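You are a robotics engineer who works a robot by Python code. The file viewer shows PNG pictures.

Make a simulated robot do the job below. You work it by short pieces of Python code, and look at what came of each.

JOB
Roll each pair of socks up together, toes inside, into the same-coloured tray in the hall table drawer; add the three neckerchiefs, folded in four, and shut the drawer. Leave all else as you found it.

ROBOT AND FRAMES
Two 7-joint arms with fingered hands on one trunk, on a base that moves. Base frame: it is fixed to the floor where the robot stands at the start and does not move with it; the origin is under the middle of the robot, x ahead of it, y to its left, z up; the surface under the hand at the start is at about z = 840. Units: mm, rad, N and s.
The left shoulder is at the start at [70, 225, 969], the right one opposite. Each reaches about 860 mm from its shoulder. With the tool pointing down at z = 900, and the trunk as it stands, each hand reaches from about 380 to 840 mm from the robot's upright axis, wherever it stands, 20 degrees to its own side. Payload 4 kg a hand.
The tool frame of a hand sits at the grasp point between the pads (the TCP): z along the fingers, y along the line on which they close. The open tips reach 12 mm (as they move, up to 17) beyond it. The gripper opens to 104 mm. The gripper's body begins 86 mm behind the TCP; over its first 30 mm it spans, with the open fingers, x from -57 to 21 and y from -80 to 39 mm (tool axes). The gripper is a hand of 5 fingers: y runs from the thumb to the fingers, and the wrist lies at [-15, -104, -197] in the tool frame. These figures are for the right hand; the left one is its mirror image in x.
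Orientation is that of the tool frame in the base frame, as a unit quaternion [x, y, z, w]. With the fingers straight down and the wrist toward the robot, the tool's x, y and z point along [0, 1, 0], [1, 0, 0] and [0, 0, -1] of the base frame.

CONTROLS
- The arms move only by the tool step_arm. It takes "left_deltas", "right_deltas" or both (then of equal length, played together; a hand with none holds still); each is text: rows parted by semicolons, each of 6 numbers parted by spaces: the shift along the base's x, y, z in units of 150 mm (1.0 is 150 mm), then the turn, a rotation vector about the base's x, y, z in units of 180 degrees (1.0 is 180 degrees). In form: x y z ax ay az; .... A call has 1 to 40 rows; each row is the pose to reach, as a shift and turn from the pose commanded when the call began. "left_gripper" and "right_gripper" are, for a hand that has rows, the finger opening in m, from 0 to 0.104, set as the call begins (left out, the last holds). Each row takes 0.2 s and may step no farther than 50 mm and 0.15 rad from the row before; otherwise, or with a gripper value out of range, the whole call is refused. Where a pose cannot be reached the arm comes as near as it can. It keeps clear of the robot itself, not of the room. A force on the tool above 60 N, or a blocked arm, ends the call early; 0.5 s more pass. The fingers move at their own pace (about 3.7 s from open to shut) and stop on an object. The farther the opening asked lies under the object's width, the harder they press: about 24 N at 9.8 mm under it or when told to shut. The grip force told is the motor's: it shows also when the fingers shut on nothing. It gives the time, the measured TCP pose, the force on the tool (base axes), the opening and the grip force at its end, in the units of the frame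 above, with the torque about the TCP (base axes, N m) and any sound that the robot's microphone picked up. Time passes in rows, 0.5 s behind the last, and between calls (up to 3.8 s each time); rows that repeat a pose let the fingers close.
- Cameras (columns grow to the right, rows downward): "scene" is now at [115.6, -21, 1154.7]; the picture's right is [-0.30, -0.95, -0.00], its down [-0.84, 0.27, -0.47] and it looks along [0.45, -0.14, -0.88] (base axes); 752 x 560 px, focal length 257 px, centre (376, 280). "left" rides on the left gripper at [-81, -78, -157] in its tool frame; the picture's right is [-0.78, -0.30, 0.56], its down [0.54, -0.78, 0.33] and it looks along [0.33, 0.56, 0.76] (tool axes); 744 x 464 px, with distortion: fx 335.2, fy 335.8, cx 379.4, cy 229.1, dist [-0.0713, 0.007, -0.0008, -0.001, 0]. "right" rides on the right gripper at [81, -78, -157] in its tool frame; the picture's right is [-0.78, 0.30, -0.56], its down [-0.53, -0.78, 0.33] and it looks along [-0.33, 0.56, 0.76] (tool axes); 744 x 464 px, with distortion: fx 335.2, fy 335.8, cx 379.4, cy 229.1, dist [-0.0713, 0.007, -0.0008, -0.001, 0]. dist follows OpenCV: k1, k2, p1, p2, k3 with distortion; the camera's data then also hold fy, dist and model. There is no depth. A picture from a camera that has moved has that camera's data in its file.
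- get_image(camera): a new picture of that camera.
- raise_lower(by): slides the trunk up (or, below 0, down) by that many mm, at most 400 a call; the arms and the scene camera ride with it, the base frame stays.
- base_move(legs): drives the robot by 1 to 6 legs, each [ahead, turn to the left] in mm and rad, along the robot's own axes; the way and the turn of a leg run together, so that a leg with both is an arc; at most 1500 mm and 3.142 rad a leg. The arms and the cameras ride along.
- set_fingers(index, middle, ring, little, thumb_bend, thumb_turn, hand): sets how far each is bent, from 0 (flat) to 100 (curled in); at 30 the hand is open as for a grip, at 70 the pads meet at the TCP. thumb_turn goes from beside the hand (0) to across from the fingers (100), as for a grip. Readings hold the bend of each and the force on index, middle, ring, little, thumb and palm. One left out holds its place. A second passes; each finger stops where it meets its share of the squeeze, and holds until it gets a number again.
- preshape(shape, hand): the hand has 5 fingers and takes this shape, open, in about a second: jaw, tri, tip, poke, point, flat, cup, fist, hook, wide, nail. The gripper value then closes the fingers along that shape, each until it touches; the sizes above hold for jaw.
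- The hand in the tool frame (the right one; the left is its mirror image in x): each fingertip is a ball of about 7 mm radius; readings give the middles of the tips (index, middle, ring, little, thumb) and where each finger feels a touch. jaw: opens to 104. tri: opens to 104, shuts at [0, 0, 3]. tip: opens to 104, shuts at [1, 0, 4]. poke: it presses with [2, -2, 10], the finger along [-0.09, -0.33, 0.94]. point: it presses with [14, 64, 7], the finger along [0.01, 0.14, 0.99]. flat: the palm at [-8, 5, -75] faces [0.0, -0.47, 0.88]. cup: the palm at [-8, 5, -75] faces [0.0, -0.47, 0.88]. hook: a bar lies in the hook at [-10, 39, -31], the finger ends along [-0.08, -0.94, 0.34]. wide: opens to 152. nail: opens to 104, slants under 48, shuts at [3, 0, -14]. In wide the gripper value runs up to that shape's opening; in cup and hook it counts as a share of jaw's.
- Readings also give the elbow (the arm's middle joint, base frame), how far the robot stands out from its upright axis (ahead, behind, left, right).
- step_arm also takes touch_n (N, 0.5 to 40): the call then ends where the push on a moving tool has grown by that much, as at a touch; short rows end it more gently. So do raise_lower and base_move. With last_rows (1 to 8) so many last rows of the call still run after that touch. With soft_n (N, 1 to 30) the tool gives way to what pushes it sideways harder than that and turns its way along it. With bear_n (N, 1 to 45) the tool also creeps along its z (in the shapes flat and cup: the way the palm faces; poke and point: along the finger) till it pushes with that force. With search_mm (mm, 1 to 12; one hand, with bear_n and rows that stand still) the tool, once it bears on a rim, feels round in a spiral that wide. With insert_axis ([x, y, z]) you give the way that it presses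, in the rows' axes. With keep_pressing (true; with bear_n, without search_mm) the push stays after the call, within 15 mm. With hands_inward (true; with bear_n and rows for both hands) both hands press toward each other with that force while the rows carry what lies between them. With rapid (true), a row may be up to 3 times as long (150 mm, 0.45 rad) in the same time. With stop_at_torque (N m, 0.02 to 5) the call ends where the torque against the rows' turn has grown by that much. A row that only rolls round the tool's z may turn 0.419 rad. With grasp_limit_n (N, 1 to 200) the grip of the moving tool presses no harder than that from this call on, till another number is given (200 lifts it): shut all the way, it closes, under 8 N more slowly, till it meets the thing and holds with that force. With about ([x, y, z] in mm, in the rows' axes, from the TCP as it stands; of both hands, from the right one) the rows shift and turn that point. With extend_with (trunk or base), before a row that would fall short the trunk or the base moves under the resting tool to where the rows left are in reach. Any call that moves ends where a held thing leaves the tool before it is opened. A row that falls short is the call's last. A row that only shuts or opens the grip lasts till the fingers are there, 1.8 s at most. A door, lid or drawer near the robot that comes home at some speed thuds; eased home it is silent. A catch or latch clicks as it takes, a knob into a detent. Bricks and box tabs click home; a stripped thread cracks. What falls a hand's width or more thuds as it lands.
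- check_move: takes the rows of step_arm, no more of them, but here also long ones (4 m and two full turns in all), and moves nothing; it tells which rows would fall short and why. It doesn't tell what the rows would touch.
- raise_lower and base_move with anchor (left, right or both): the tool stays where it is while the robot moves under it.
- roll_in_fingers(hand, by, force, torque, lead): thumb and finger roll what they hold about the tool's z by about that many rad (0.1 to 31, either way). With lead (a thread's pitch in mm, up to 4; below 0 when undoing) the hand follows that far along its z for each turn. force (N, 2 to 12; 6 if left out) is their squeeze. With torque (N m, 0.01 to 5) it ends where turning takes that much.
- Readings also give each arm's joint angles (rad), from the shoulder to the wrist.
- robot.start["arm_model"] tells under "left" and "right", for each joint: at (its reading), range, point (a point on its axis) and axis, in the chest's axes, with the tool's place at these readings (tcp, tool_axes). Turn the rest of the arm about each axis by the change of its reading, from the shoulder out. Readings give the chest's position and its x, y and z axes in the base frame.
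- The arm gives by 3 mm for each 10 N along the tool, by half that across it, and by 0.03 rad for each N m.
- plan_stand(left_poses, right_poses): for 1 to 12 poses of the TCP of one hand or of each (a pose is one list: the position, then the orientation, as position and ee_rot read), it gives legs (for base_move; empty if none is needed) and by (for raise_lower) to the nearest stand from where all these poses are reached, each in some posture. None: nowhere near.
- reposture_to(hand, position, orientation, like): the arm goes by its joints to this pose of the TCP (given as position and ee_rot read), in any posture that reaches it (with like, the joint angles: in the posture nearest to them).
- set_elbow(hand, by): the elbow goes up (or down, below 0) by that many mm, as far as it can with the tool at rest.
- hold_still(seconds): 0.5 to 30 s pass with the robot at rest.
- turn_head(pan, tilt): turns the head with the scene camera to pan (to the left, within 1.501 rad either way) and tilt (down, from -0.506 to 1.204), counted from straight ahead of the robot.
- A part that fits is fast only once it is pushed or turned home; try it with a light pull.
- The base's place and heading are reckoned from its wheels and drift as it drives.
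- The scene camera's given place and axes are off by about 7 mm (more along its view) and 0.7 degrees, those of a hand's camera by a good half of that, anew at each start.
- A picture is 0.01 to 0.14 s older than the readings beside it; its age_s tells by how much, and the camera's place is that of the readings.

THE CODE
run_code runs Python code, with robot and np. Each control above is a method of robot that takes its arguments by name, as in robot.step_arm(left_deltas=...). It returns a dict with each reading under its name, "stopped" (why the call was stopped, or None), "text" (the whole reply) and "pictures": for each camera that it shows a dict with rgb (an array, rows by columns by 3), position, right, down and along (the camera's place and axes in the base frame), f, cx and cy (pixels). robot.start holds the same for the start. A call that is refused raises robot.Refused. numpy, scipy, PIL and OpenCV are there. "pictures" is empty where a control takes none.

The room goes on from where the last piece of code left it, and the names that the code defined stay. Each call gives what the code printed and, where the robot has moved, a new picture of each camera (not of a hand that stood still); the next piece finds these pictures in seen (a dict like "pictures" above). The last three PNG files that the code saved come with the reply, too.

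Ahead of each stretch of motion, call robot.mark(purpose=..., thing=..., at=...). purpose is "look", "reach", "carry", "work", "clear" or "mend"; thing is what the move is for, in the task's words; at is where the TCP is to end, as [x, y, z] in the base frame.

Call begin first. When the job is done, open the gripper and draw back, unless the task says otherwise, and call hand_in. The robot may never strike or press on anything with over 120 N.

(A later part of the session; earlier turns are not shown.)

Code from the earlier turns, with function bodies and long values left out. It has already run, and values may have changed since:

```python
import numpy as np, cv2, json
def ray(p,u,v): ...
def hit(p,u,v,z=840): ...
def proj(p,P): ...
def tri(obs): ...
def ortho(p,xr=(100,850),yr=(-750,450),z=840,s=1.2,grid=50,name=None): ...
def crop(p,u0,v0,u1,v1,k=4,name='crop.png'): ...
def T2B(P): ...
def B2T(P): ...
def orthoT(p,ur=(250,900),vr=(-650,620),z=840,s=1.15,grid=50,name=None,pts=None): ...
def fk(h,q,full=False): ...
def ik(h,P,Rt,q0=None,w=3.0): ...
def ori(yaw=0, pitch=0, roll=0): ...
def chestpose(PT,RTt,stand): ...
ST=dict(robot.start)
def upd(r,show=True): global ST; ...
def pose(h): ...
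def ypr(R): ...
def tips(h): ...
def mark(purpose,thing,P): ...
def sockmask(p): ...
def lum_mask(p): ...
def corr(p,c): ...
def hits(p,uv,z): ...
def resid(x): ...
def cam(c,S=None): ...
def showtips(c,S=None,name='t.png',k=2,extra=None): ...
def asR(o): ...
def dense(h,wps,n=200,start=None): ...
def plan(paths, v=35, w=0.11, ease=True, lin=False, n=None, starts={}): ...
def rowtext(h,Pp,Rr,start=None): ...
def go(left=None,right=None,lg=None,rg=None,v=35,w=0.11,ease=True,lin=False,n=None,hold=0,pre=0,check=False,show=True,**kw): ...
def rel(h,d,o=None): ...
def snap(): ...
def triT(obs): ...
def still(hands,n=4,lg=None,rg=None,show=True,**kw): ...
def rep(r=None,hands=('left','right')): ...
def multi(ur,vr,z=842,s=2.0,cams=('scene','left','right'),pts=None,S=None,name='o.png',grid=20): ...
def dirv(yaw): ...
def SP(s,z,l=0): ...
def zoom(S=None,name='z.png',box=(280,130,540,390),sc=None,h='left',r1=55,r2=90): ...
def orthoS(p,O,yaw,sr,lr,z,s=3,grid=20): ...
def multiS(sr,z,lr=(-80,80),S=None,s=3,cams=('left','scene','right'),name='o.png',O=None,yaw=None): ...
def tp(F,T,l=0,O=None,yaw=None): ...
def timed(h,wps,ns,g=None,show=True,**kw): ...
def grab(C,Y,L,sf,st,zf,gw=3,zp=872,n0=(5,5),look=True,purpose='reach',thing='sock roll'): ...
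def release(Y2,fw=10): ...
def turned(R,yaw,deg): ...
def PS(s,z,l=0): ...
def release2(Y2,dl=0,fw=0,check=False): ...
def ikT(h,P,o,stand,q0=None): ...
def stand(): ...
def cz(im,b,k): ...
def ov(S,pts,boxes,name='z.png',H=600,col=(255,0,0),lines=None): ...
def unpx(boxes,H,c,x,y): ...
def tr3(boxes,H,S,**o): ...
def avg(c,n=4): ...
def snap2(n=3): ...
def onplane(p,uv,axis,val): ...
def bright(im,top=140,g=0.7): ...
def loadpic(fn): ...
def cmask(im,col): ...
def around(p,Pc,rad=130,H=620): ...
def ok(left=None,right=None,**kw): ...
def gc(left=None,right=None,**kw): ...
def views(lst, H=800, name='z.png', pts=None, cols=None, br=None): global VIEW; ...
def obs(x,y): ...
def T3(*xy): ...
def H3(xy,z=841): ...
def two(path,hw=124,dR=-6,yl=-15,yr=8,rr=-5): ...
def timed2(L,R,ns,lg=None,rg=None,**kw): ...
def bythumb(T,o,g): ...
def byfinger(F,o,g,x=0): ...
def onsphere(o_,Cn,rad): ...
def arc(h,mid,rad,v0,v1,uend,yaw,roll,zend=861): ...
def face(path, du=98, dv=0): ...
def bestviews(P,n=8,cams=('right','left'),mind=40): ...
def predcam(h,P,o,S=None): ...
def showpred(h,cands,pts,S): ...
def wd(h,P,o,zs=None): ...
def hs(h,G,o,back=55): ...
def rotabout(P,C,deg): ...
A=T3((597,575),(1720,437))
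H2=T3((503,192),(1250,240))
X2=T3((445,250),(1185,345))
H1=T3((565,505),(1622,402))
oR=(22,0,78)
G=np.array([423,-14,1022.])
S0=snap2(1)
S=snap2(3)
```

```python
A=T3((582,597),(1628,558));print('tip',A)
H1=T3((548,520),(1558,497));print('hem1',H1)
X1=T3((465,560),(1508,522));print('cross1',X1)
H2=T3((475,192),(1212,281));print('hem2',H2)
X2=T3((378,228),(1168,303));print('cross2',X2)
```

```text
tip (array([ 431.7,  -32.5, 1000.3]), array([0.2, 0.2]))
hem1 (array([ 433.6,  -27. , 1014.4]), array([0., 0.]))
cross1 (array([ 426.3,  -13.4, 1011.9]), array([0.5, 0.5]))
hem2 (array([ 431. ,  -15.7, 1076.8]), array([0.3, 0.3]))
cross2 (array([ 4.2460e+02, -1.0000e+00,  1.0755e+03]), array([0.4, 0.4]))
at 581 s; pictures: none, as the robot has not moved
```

```python
oR=(24,0,80);G=np.array([425.5,-10.5,1021.])
mark('reach','yellow neckerchief',G)
r=gc(right=[(hs('right',G,oR,35),oR),(G,oR)],v=20)
S=snap2(2)
views([(S[c],(425,-15,1030),75) for c in ('scene','right')],H=800,br=230,pts=[G])
```

```text
t 582.8 stopped: None {}
  right P [ 425.3  -10.9 1020.7] ypr [23.9 -0.1 79.7] F [-1.3  0.2  0.1] w 35.5 gf 0.1 ff [0.0, 0.0, 0.0, 0.0, 0.1, 0.0] q [ 0.96  0.56 -0.93  1.33  2.26 -0.82  0.21]
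  rows 6 wall 6s
at 583 s; pictures: scene, right, z.png
```

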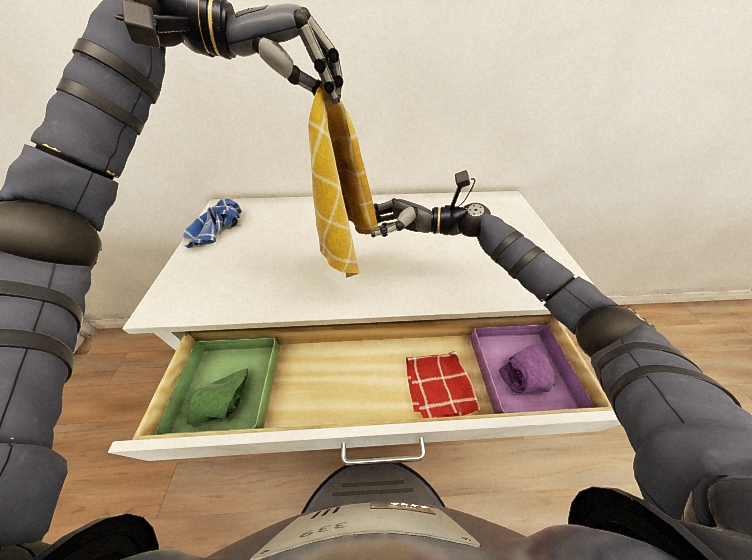

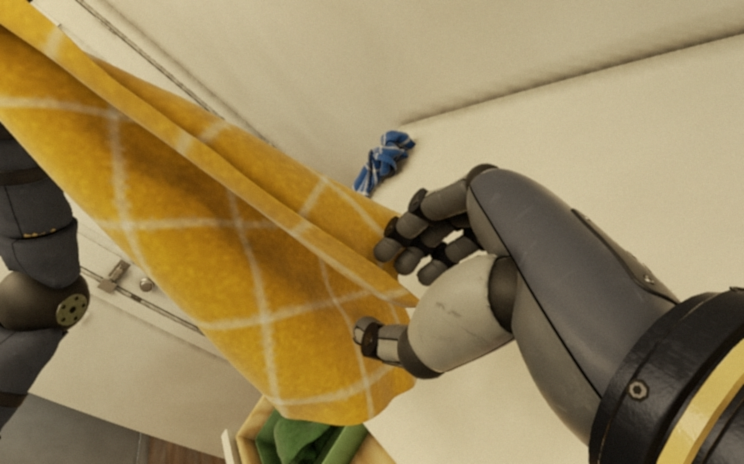

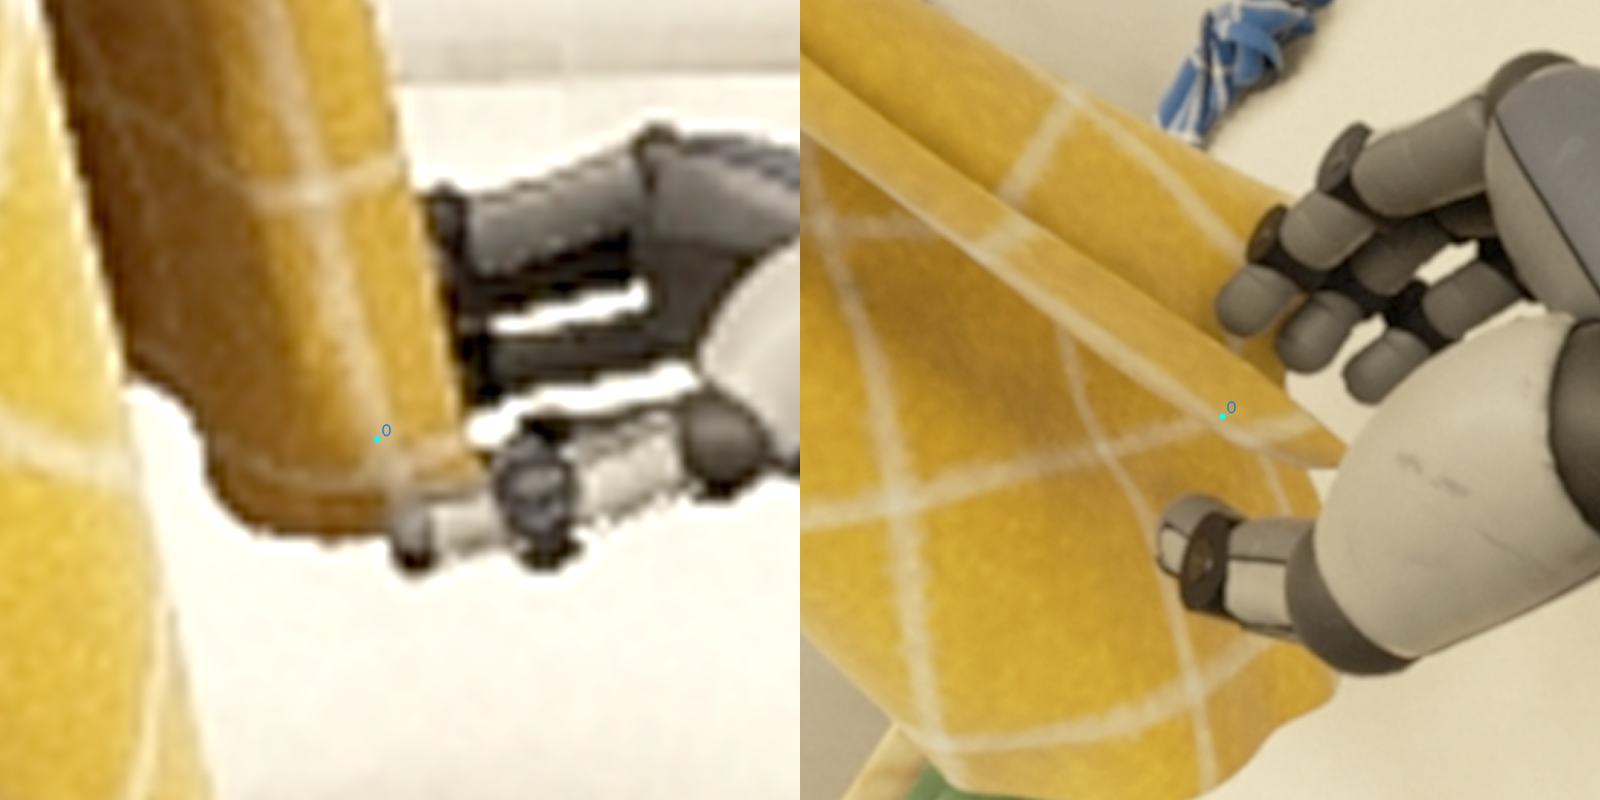

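```python
r=still(['right'],n=7,rg=0)
print(tips('right').round(1).tolist(),tips('left').round(1).tolist())
WL=[];WR=[]
for f,th,zr,R_ in ((0.25,28,1068,242),(0.5,48,1108,241),(0.75,70,1135,242),(1,90,1145,245)):
    uc=420-100*f;vc=17-12*f
    dv=R_*np.sin(np.radians(th));dz=R_*np.cos(np.radians(th))
    WL.append(((uc,vc+dv/2,zr+dz),(-88,-38+2*f,0)))
    WR.append(((uc,vc-dv/2,zr),(24-12*f,-12*f,80*(1-f))))
print([np.round(w[0]).tolist() for w in WL])
mark('work','yellow neckerchief',WR[-1][0])
r=gc(left=WL,right=WR,v=26,w=0.11)
S=snap2(2)
views([(S[c],(320,0,1010),220) for c in ('scene','left','right')],H=660,br=230)
```

```text
t 586.4 stopped: None {'left_mean force': [-2.49, 0.58, 1.34], 'right_mean force': [-1.48, 0.74, 0.05]}
  right P [ 425.4  -10.6 1021.1] ypr [23.9 -0.1 79.7] F [-1.7  0.4 -0.4] w 0.0 gf 24.6 ff [0.0, 0.0, 0.0, 0.1, 0.0, 0.0] q [ 0.97  0.56 -0.93  1.33  2.26 -0.82  0.21]
  wall 14s
[[425.9, -4.8, 1027.1], [425.4, -6.1, 1013.0], [426.4, -14.9, 993.5], [435.4, -27.0, 982.4], [420.2, -9.6, 1021.3]] [[408.0, 40.1, 1263.2], [427.3, 37.9, 1263.8], [442.5, 44.6, 1265.1], [458.7, 52.7, 1274.9], [418.3, 44.1, 1261.8]]
[[395.0, 71.0, 1282.0], [370.0, 101.0, 1269.0], [345.0, 122.0, 1218.0], [320.0, 128.0, 1145.0]]
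t 589.9 stopped: None {}
  left P [ 320.2  128.1 1144.7] ypr [-88.1 -36.   -0. ] F [-1.5 -0.7  1.4] w 0.0 gf 23.5 ff [0.0, 0.0, 0.1, 0.0, 0.0, 0.0] q [ 1.18  0.91 -0.78  1.71  2.31 -1.16 -0.83]
  right P [ 320.7 -117.8 1145.6] ypr [ 11.9 -11.9   0.1] F [-3.   1.2 -3. ] w 0.0 gf 23.9 ff [0.0, 0.0, 0.1, 0.0, 0.0, 0.0] q [ 1.83  0.84 -1.31  2.19  1.19 -1.48  1.14]
  rows 15 wall 16s
at 590 s; pictures: scene, right, left, z.png
```

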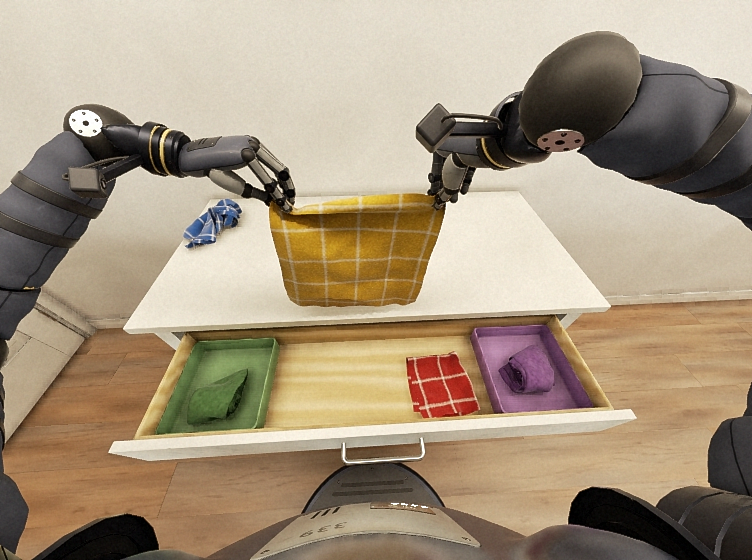

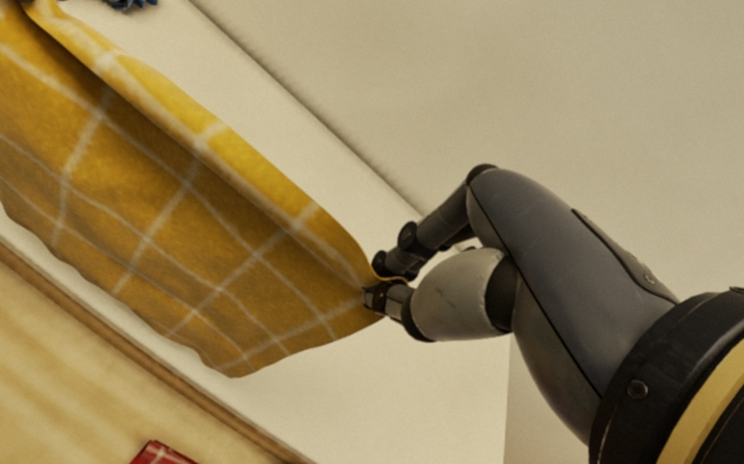

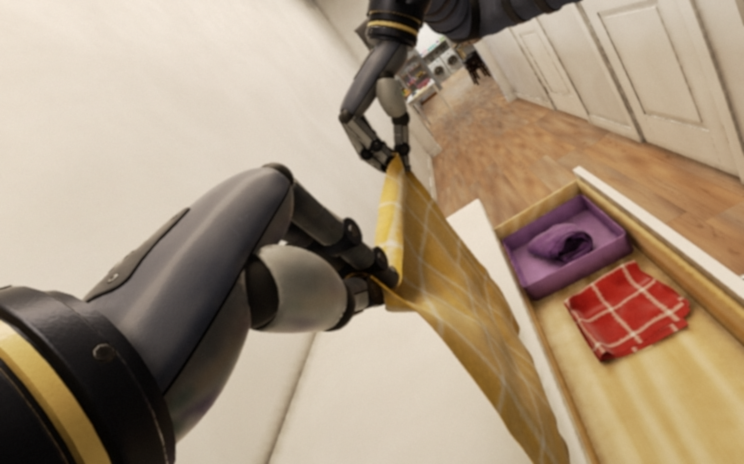

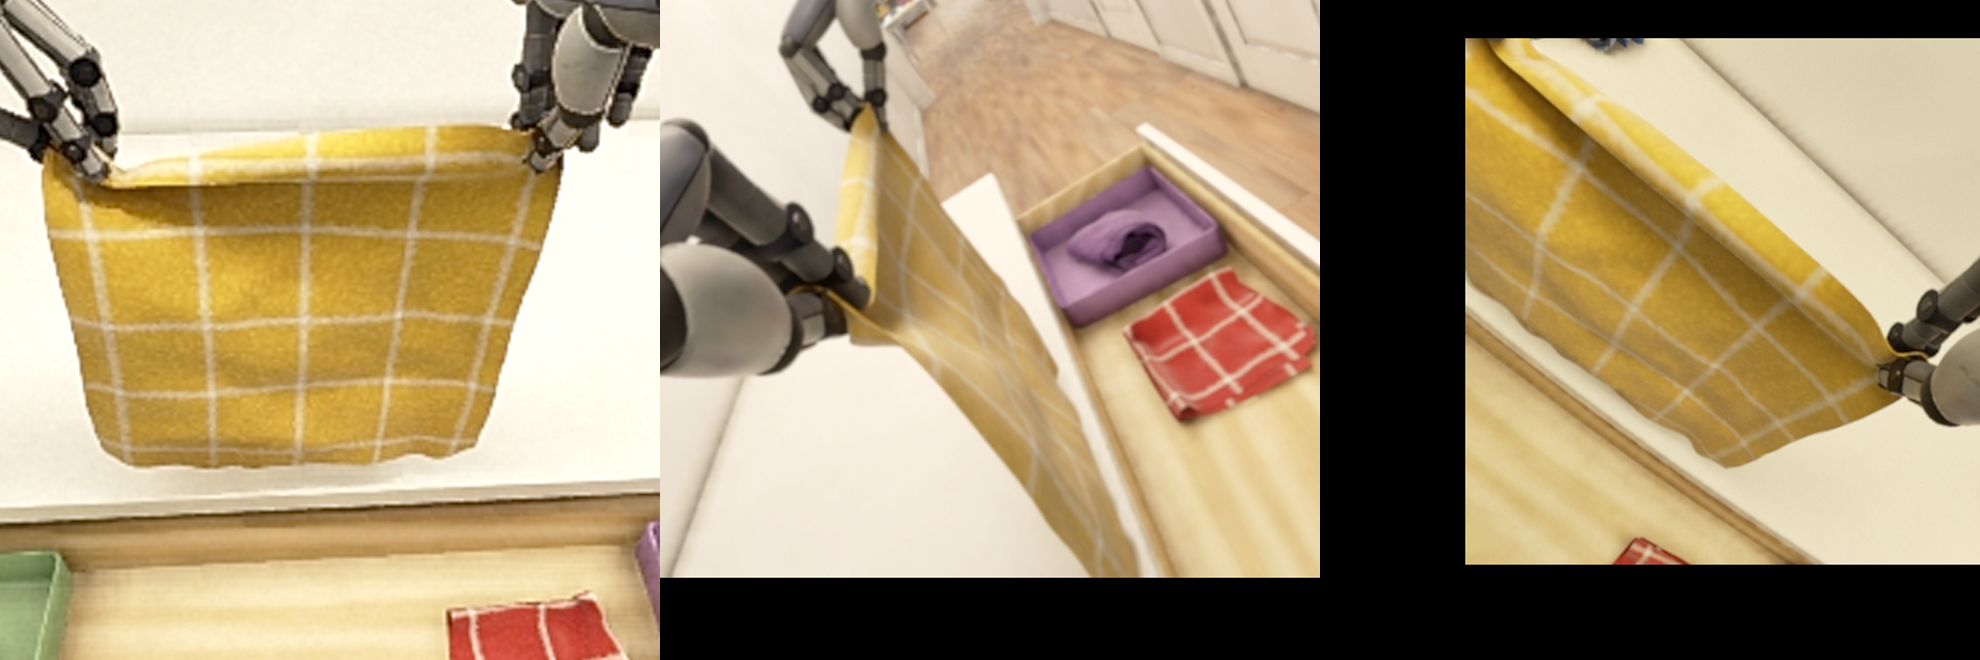

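```python
path=[(280,5,1090,-4,-88,-36),(266,5,1040,0,-88,-36),(280,6,1000,-3,-86,-35),(320,8,980,-8,-82,-34),(380,10,945,-12,-75,-32),(455,12,908,-14,-66,-29),(530,14,885,-17,-56,-26),(597,14,868,-20,-48,-24)]
WL=[((u,c+123,z+1),(yl,pl,0)) for u,c,z,p,yl,pl in path]
WR=[((u,c-123,z),(12,p,0)) for u,c,z,p,yl,pl in path]
print([wd('left',*w) for w in WL])
mark('work','yellow neckerchief',WL[-1][0])
r=gc(left=WL,right=WR,v=24,w=0.11)
S=snap2(2)
multi((290,660),(-170,220),z=842,s=1.7,S=S)
```

```text
[404, 391, 402, 430, 470, 521, 569, 617]
t 595.4 stopped: None {}
  left P [596.9 136.5 869.6] ypr [-47.7 -23.9  -0.1] F [-1.6  0.1  0.4] w 0.0 gf 24.2 ff [0.1, 0.1, 0.0, 0.0, 0.0, 0.1] q [ 1.14  0.36 -1.02  0.68  1.88 -0.71 -1.04]
  right P [ 596.4 -108.3  867.6] ypr [ 12.  -20.2   0.1] F [-4.2  1.9  0. ] w 0.0 gf 23.7 ff [0.0, 0.0, 0.0, 0.0, 0.1, 0.0] q [ 1.32  0.42 -1.61  1.11  0.6  -0.57  1.03]
  rows 23 wall 21s
at 595 s; pictures: scene, right, left, o.png
```

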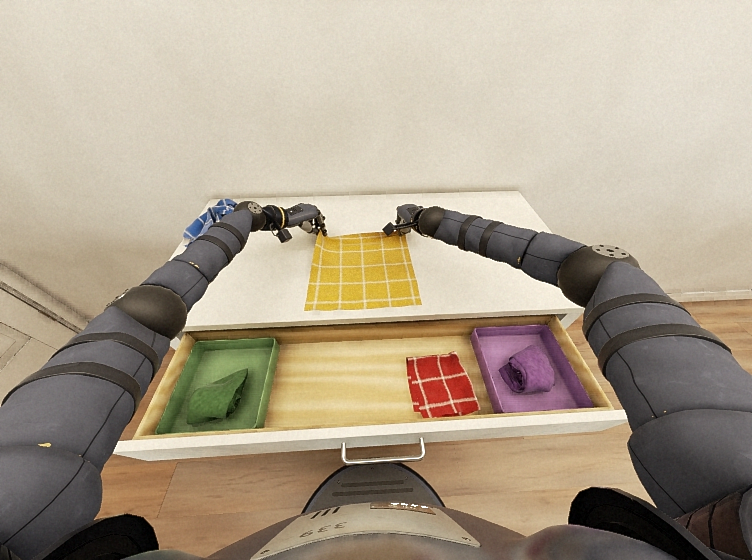

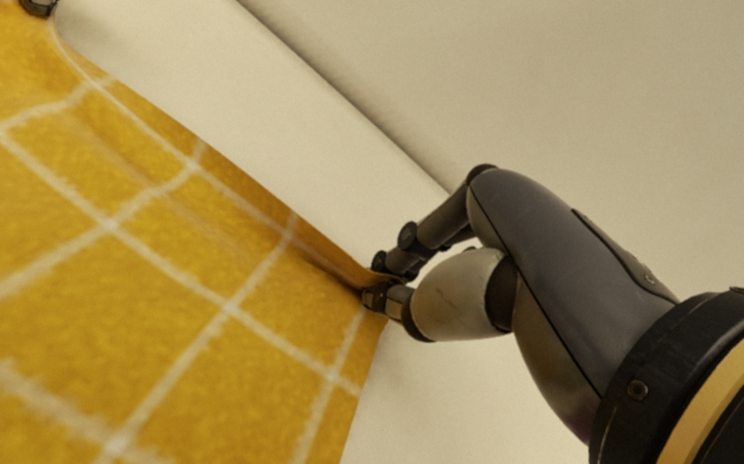

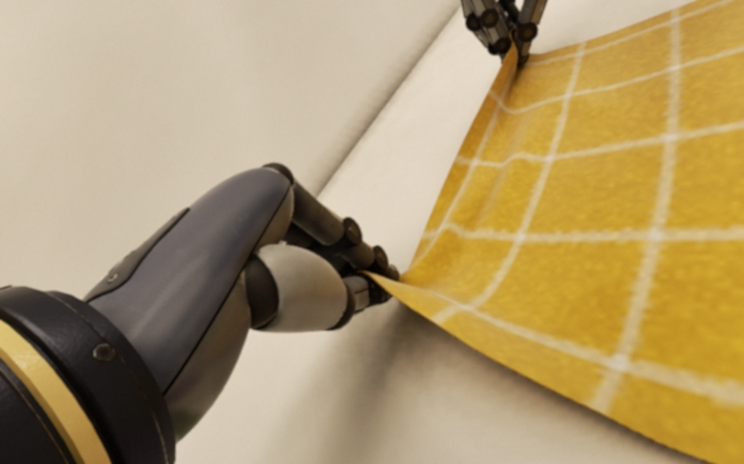

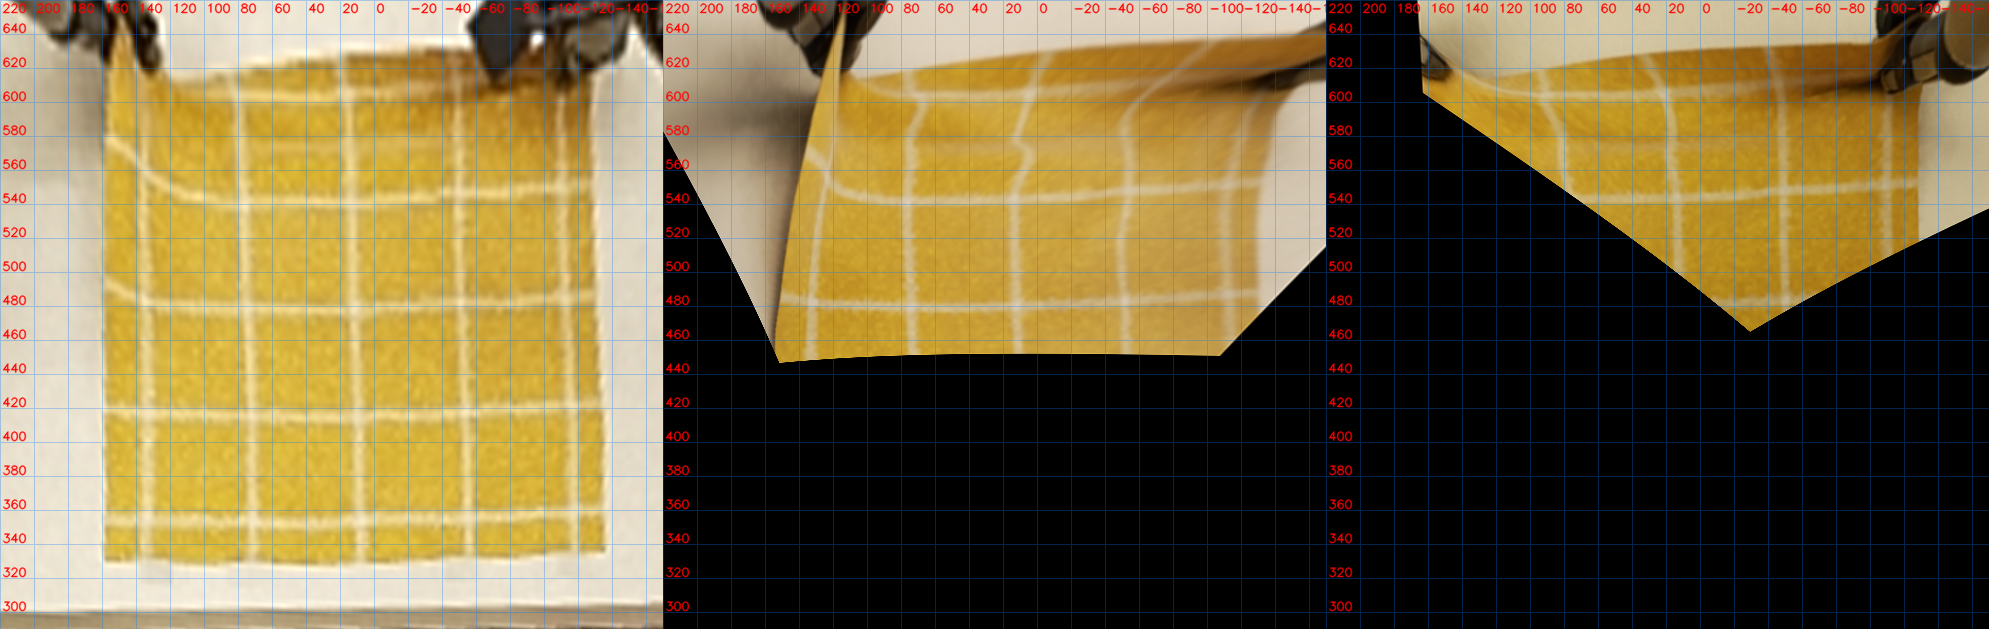

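```python
WL=[((597,139,871),(-48,-24,0)),((597,162,879),(-47,-22,0)),((570,168,915),(-36,-15,0)),((500,136,905),(-8,-4,0))]
WR=[((598,-108.5,869),(12,-20,0)),((612,-110,880),(12,-20,0)),((585,-110,918),(9,-14,0)),((500,-106,905),(2,-4,0))]
mark('clear','yellow neckerchief',WL[-1][0])
r=timed2(WL,WR,[2,3,3,6],lg=42,rg=42)
S=snap2(3)
multi((290,660),(-170,220),z=842,s=1.7,S=S)
```

```text
t 598.7 stopped: None {}
  left P [500.  136.5 904.6] ypr [-8.1 -3.9  0.1] F [0.  0.7 0.6] w 43.3 gf 0.1 ff [0.0, 0.1, 0.1, 0.0, 0.1, 0.0] q [ 1.36  0.59 -1.46  1.49  0.85 -1.05  0.91]
  right P [ 500.4 -105.9  904.5] ypr [ 2.2 -3.9 -0. ] F [-1.5  0.3 -1.5] w 42.1 gf 0.0 ff [0.0, 0.1, 0.0, 0.0, 0.1, 0.0] q [ 1.49  0.52 -1.66  1.47  0.87 -1.05  1.14]
  wall 6s
at 599 s; pictures: scene, right, left, o.png
```

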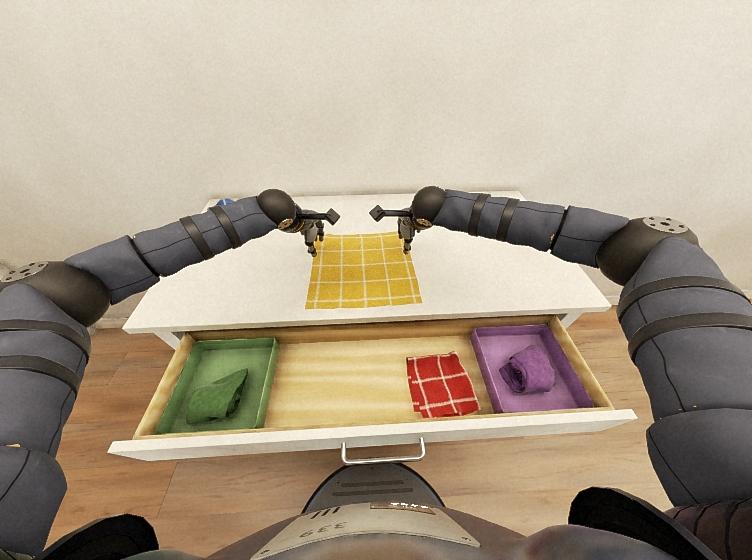

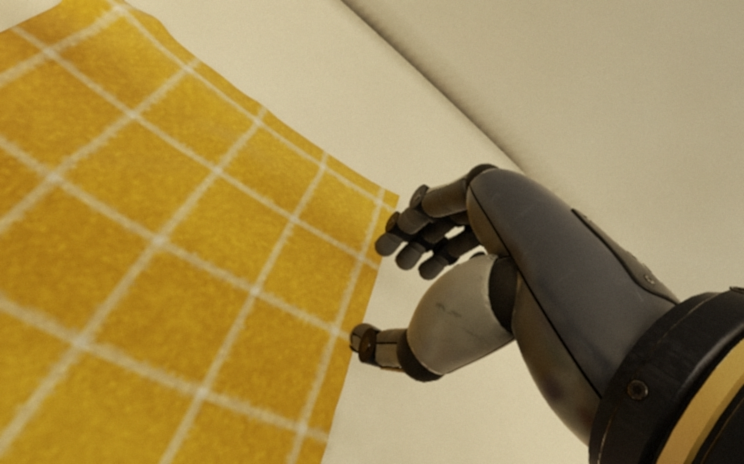

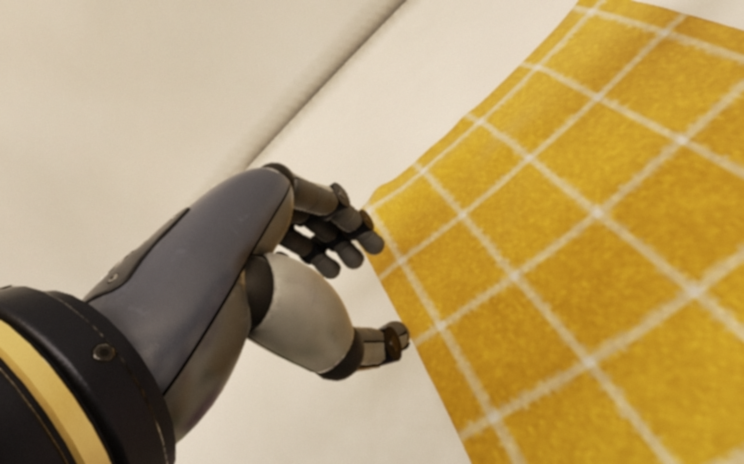

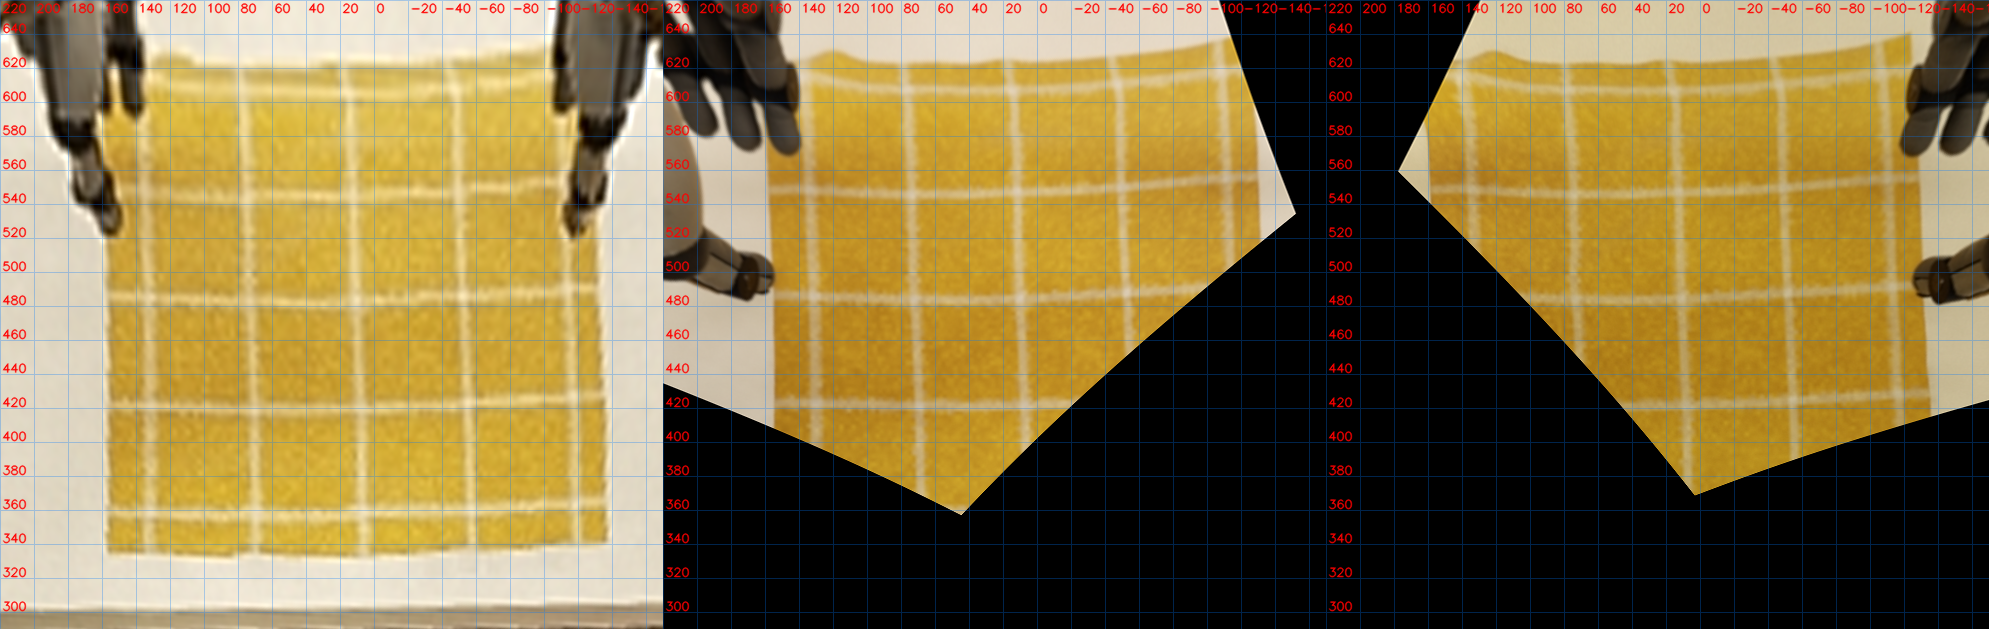

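```python
oP=(1.5,-1.2,0)
mark('reach','yellow neckerchief',(482,126,853))
r=gc(left=[((485,127,872),(0,-1.6,0)),((482,126,853.2),oP)],right=[((490,-103,872),(1.5,-1.6,0)),((488,-103,853.2),oP)],v=14,w=0.08)
mark('work','yellow neckerchief',(482,126,852))
r=still(['left','right'],n=4,bear_n=7)
for h in ('left','right'): print(tips(h).round(1).tolist())
```

```text
t 600.3 stopped: None {}
  left P [482.2 126.1 853.1] ypr [ 1.5 -1.2 -0.1] F [-0.5  0.1  1.3] w 43.3 gf 0.0 ff [0.1, 0.1, 0.0, 0.0, 0.0, 0.0] q [ 1.28  0.53 -1.5   1.48  0.72 -1.14  1.15]
  right P [ 488. -103.  853.] ypr [ 1.3 -1.3  0.2] F [-1.2 -0.5  0. ] w 42.1 gf 0.2 ff [0.0, 0.1, 0.1, 0.1, 0.0, 0.1] q [ 1.4   0.49 -1.68  1.44  0.82 -1.02  1.18]
  rows 6 wall 2s
t 601.3 stopped: None {'left_mean force': [-0.11, 0.37, 3.83], 'left_touch': [None, None, None, None, [-4.0, -32.1, 12.0]], 'right_mean force': [-1.59, -0.23, 4.58]}
  left P [481.3 125.7 852.4] ypr [ 1.5 -1.4 -0.2] F [-0.1  0.5  7.4] w 43.3 gf 0.1 ff [0.1, 0.0, 0.0, 0.1, 3.0, 0.0] q [ 1.27  0.53 -1.5   1.48  0.72 -1.13  1.15]
  right P [ 487.5 -102.8  852.6] ypr [ 1.3 -1.3  0.4] F [-1.4 -0.5  6.4] w 42.5 gf 0.0 ff [0.0, 0.0, 0.0, 0.0, 0.1, 0.1] q [ 1.4   0.49 -1.68  1.43  0.82 -1.02  1.18]
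  wall 3s
[[509.2, 120.5, 850.2], [508.8, 138.2, 849.4], [509.4, 154.5, 852.3], [511.3, 169.7, 865.3], [452.7, 124.9, 849.2]]
[[515.3, -96.6, 849.4], [516.0, -112.4, 849.2], [516.6, -129.5, 853.3], [519.3, -144.9, 864.6], [458.9, -103.8, 847.9]]
at 601 s; pictures: scene, right, left
```

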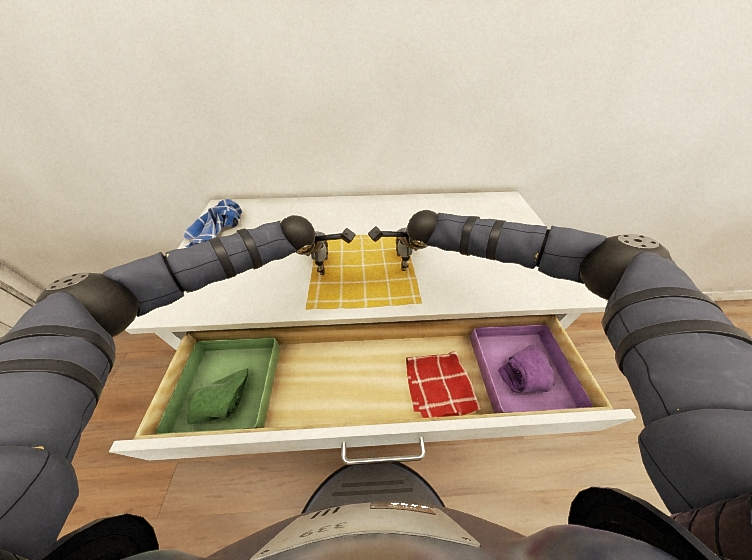

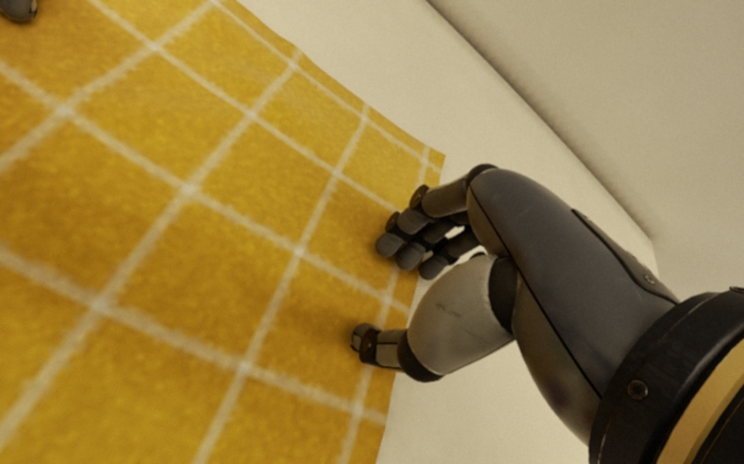

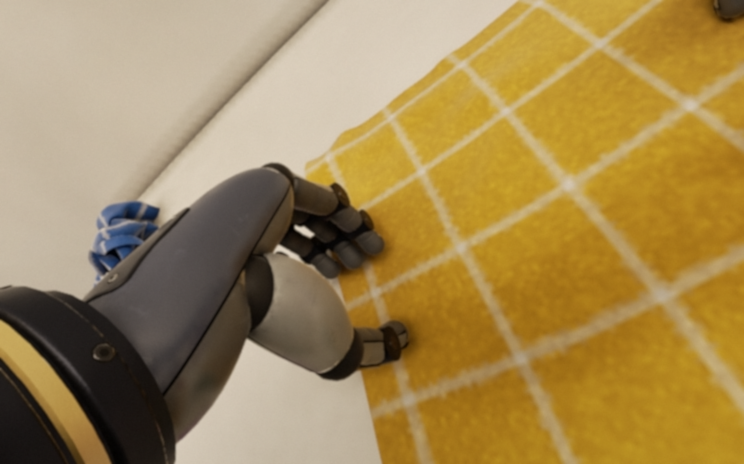

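```python
r=still(['left','right'],n=8,lg=0,rg=0,bear_n=7)
for h in ('left','right'): print(tips(h).round(1).tolist())
S=snap2(2)
multi((290,660),(-170,220),z=842,s=1.7,S=S)
```

```text
t 605.3 stopped: None {'left_mean force': [-1.04, 0.88, 5.31], 'right_mean force': [-3.75, 1.1, 6.74]}
  left P [481.  126.  852.3] ypr [ 1.5 -1.5 -0.1] F [-1.   0.7  5.2] w 0.0 gf 23.8 ff [0.0, 0.0, 0.0, 0.0, 0.1, 0.0] q [ 1.27  0.53 -1.5   1.48  0.72 -1.13  1.15]
  right P [ 487.7 -102.6  851.8] ypr [ 1.3 -1.5  0. ] F [-4.3  0.2  7. ] w 0.0 gf 23.8 ff [0.0, 0.0, 0.1, 0.0, 0.0, 0.1] q [ 1.4   0.49 -1.68  1.43  0.81 -1.02  1.18]
  wall 12s
[[484.9, 119.8, 847.6], [479.8, 134.0, 848.9], [479.2, 154.2, 852.5], [481.8, 168.9, 865.1], [480.0, 124.8, 849.4]]
[[492.0, -96.6, 846.9], [487.3, -111.1, 847.8], [487.5, -129.6, 852.2], [489.0, -143.9, 864.0], [485.8, -102.5, 849.9]]
at 606 s; pictures: scene, right, left, o.png
```

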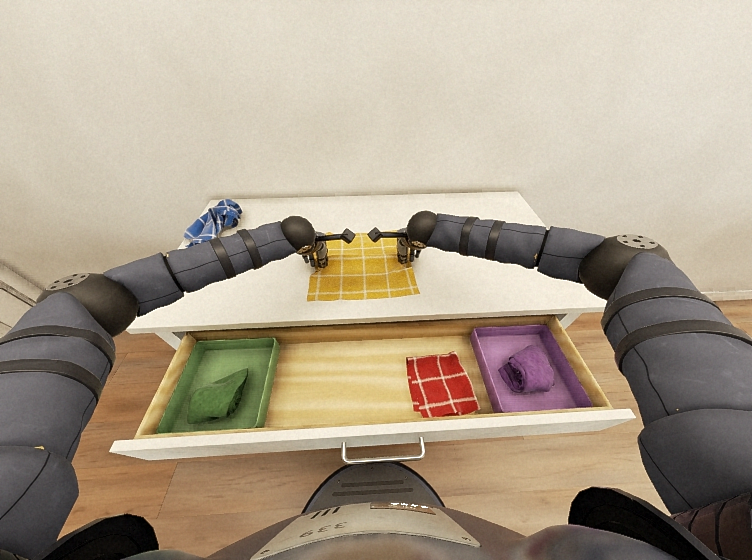

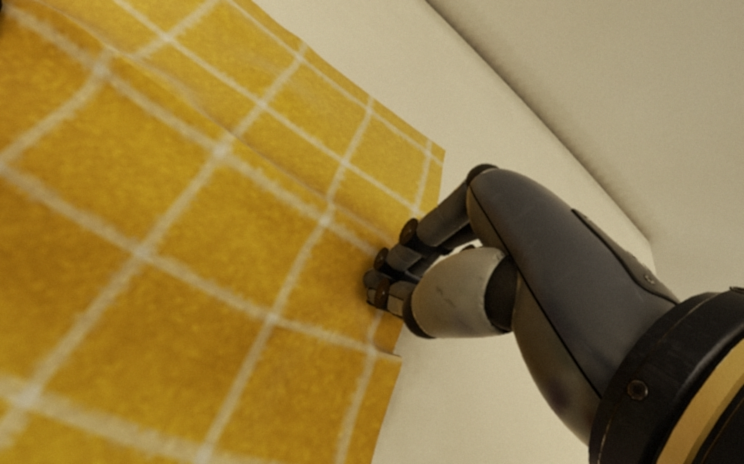

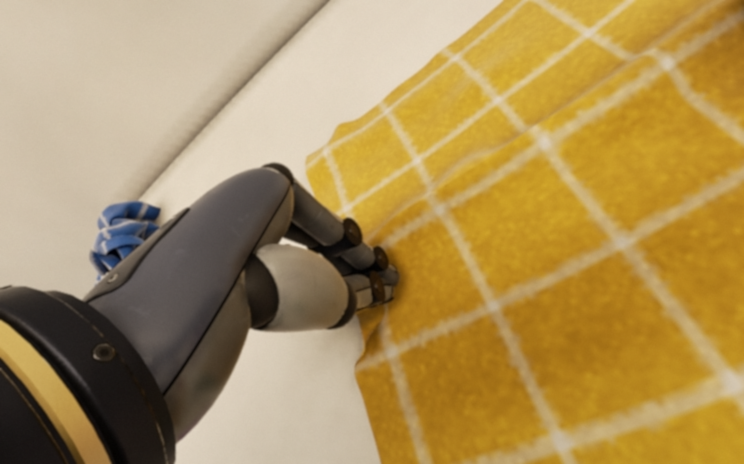

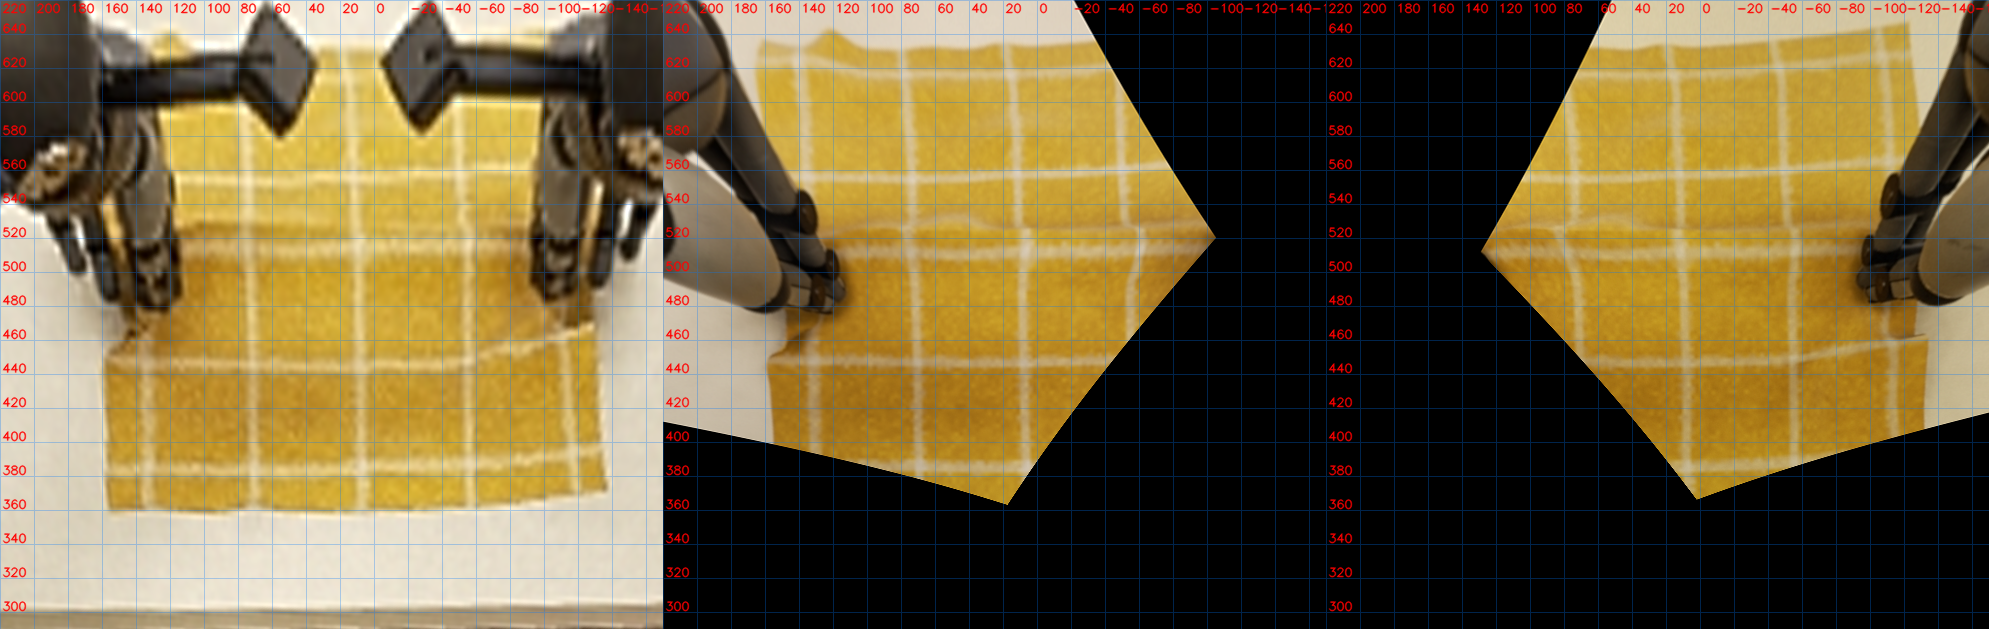

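```python
mark('mend','yellow neckerchief',(482,126,852))
r=still(['left','right'],n=8,lg=42,rg=42)
for h in ('left','right'): print(tips(h).round(1).tolist(),ST.get(h+'_touch'),B2T(ST[h+'_moment']).round(2))
S=snap2(2)
multi((290,660),(-170,220),z=842,s=1.7,S=S)
```

```text
t 609.2 stopped: None {'left_mean force': [-0.74, -0.64, 3.06], 'left_touch': [None, None, None, None, [-4.3, -25.8, 11.5]], 'right_mean force': [-2.6, 0.85, 1.77]}
  left P [482.2 125.9 852.2] ypr [ 1.5 -1.4 -0.2] F [-0.2 -0.4  2.6] w 30.8 gf 1.2 ff [0.0, 0.0, 0.0, 0.1, 1.2, 0.0] q [ 1.27  0.53 -1.49  1.48  0.72 -1.13  1.15]
  right P [ 488.4 -102.2  852.7] ypr [ 1.5 -1.4  0.1] F [-3.4  0.3  2.3] w 43.3 gf 0.1 ff [0.0, 0.1, 0.1, 0.0, 0.0, 0.1] q [ 1.4   0.49 -1.68  1.43  0.82 -1.03  1.18]
  wall 8s
[[504.8, 120.7, 848.2], [504.2, 137.6, 848.5], [499.4, 153.5, 851.8], [500.4, 169.8, 864.4], [460.4, 125.4, 849.6]] [None, None, None, None, [-4.3, -25.8, 11.5]] [ 0.13 -0.01  0.03]
[[516.7, -96.3, 849.3], [516.7, -112.5, 848.9], [518.2, -128.5, 854.0], [518.8, -143.2, 866.0], [458.6, -102.8, 848.6]] [[7.6, 1.0, -4.6], None, [-27.4, 0.5, -5.7], [-41.5, 3.5, -11.5], [0.8, -6.0, -5.9]] [ 0.07 -0.49  0.1 ]
at 609 s; pictures: scene, right, left, o.png
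```

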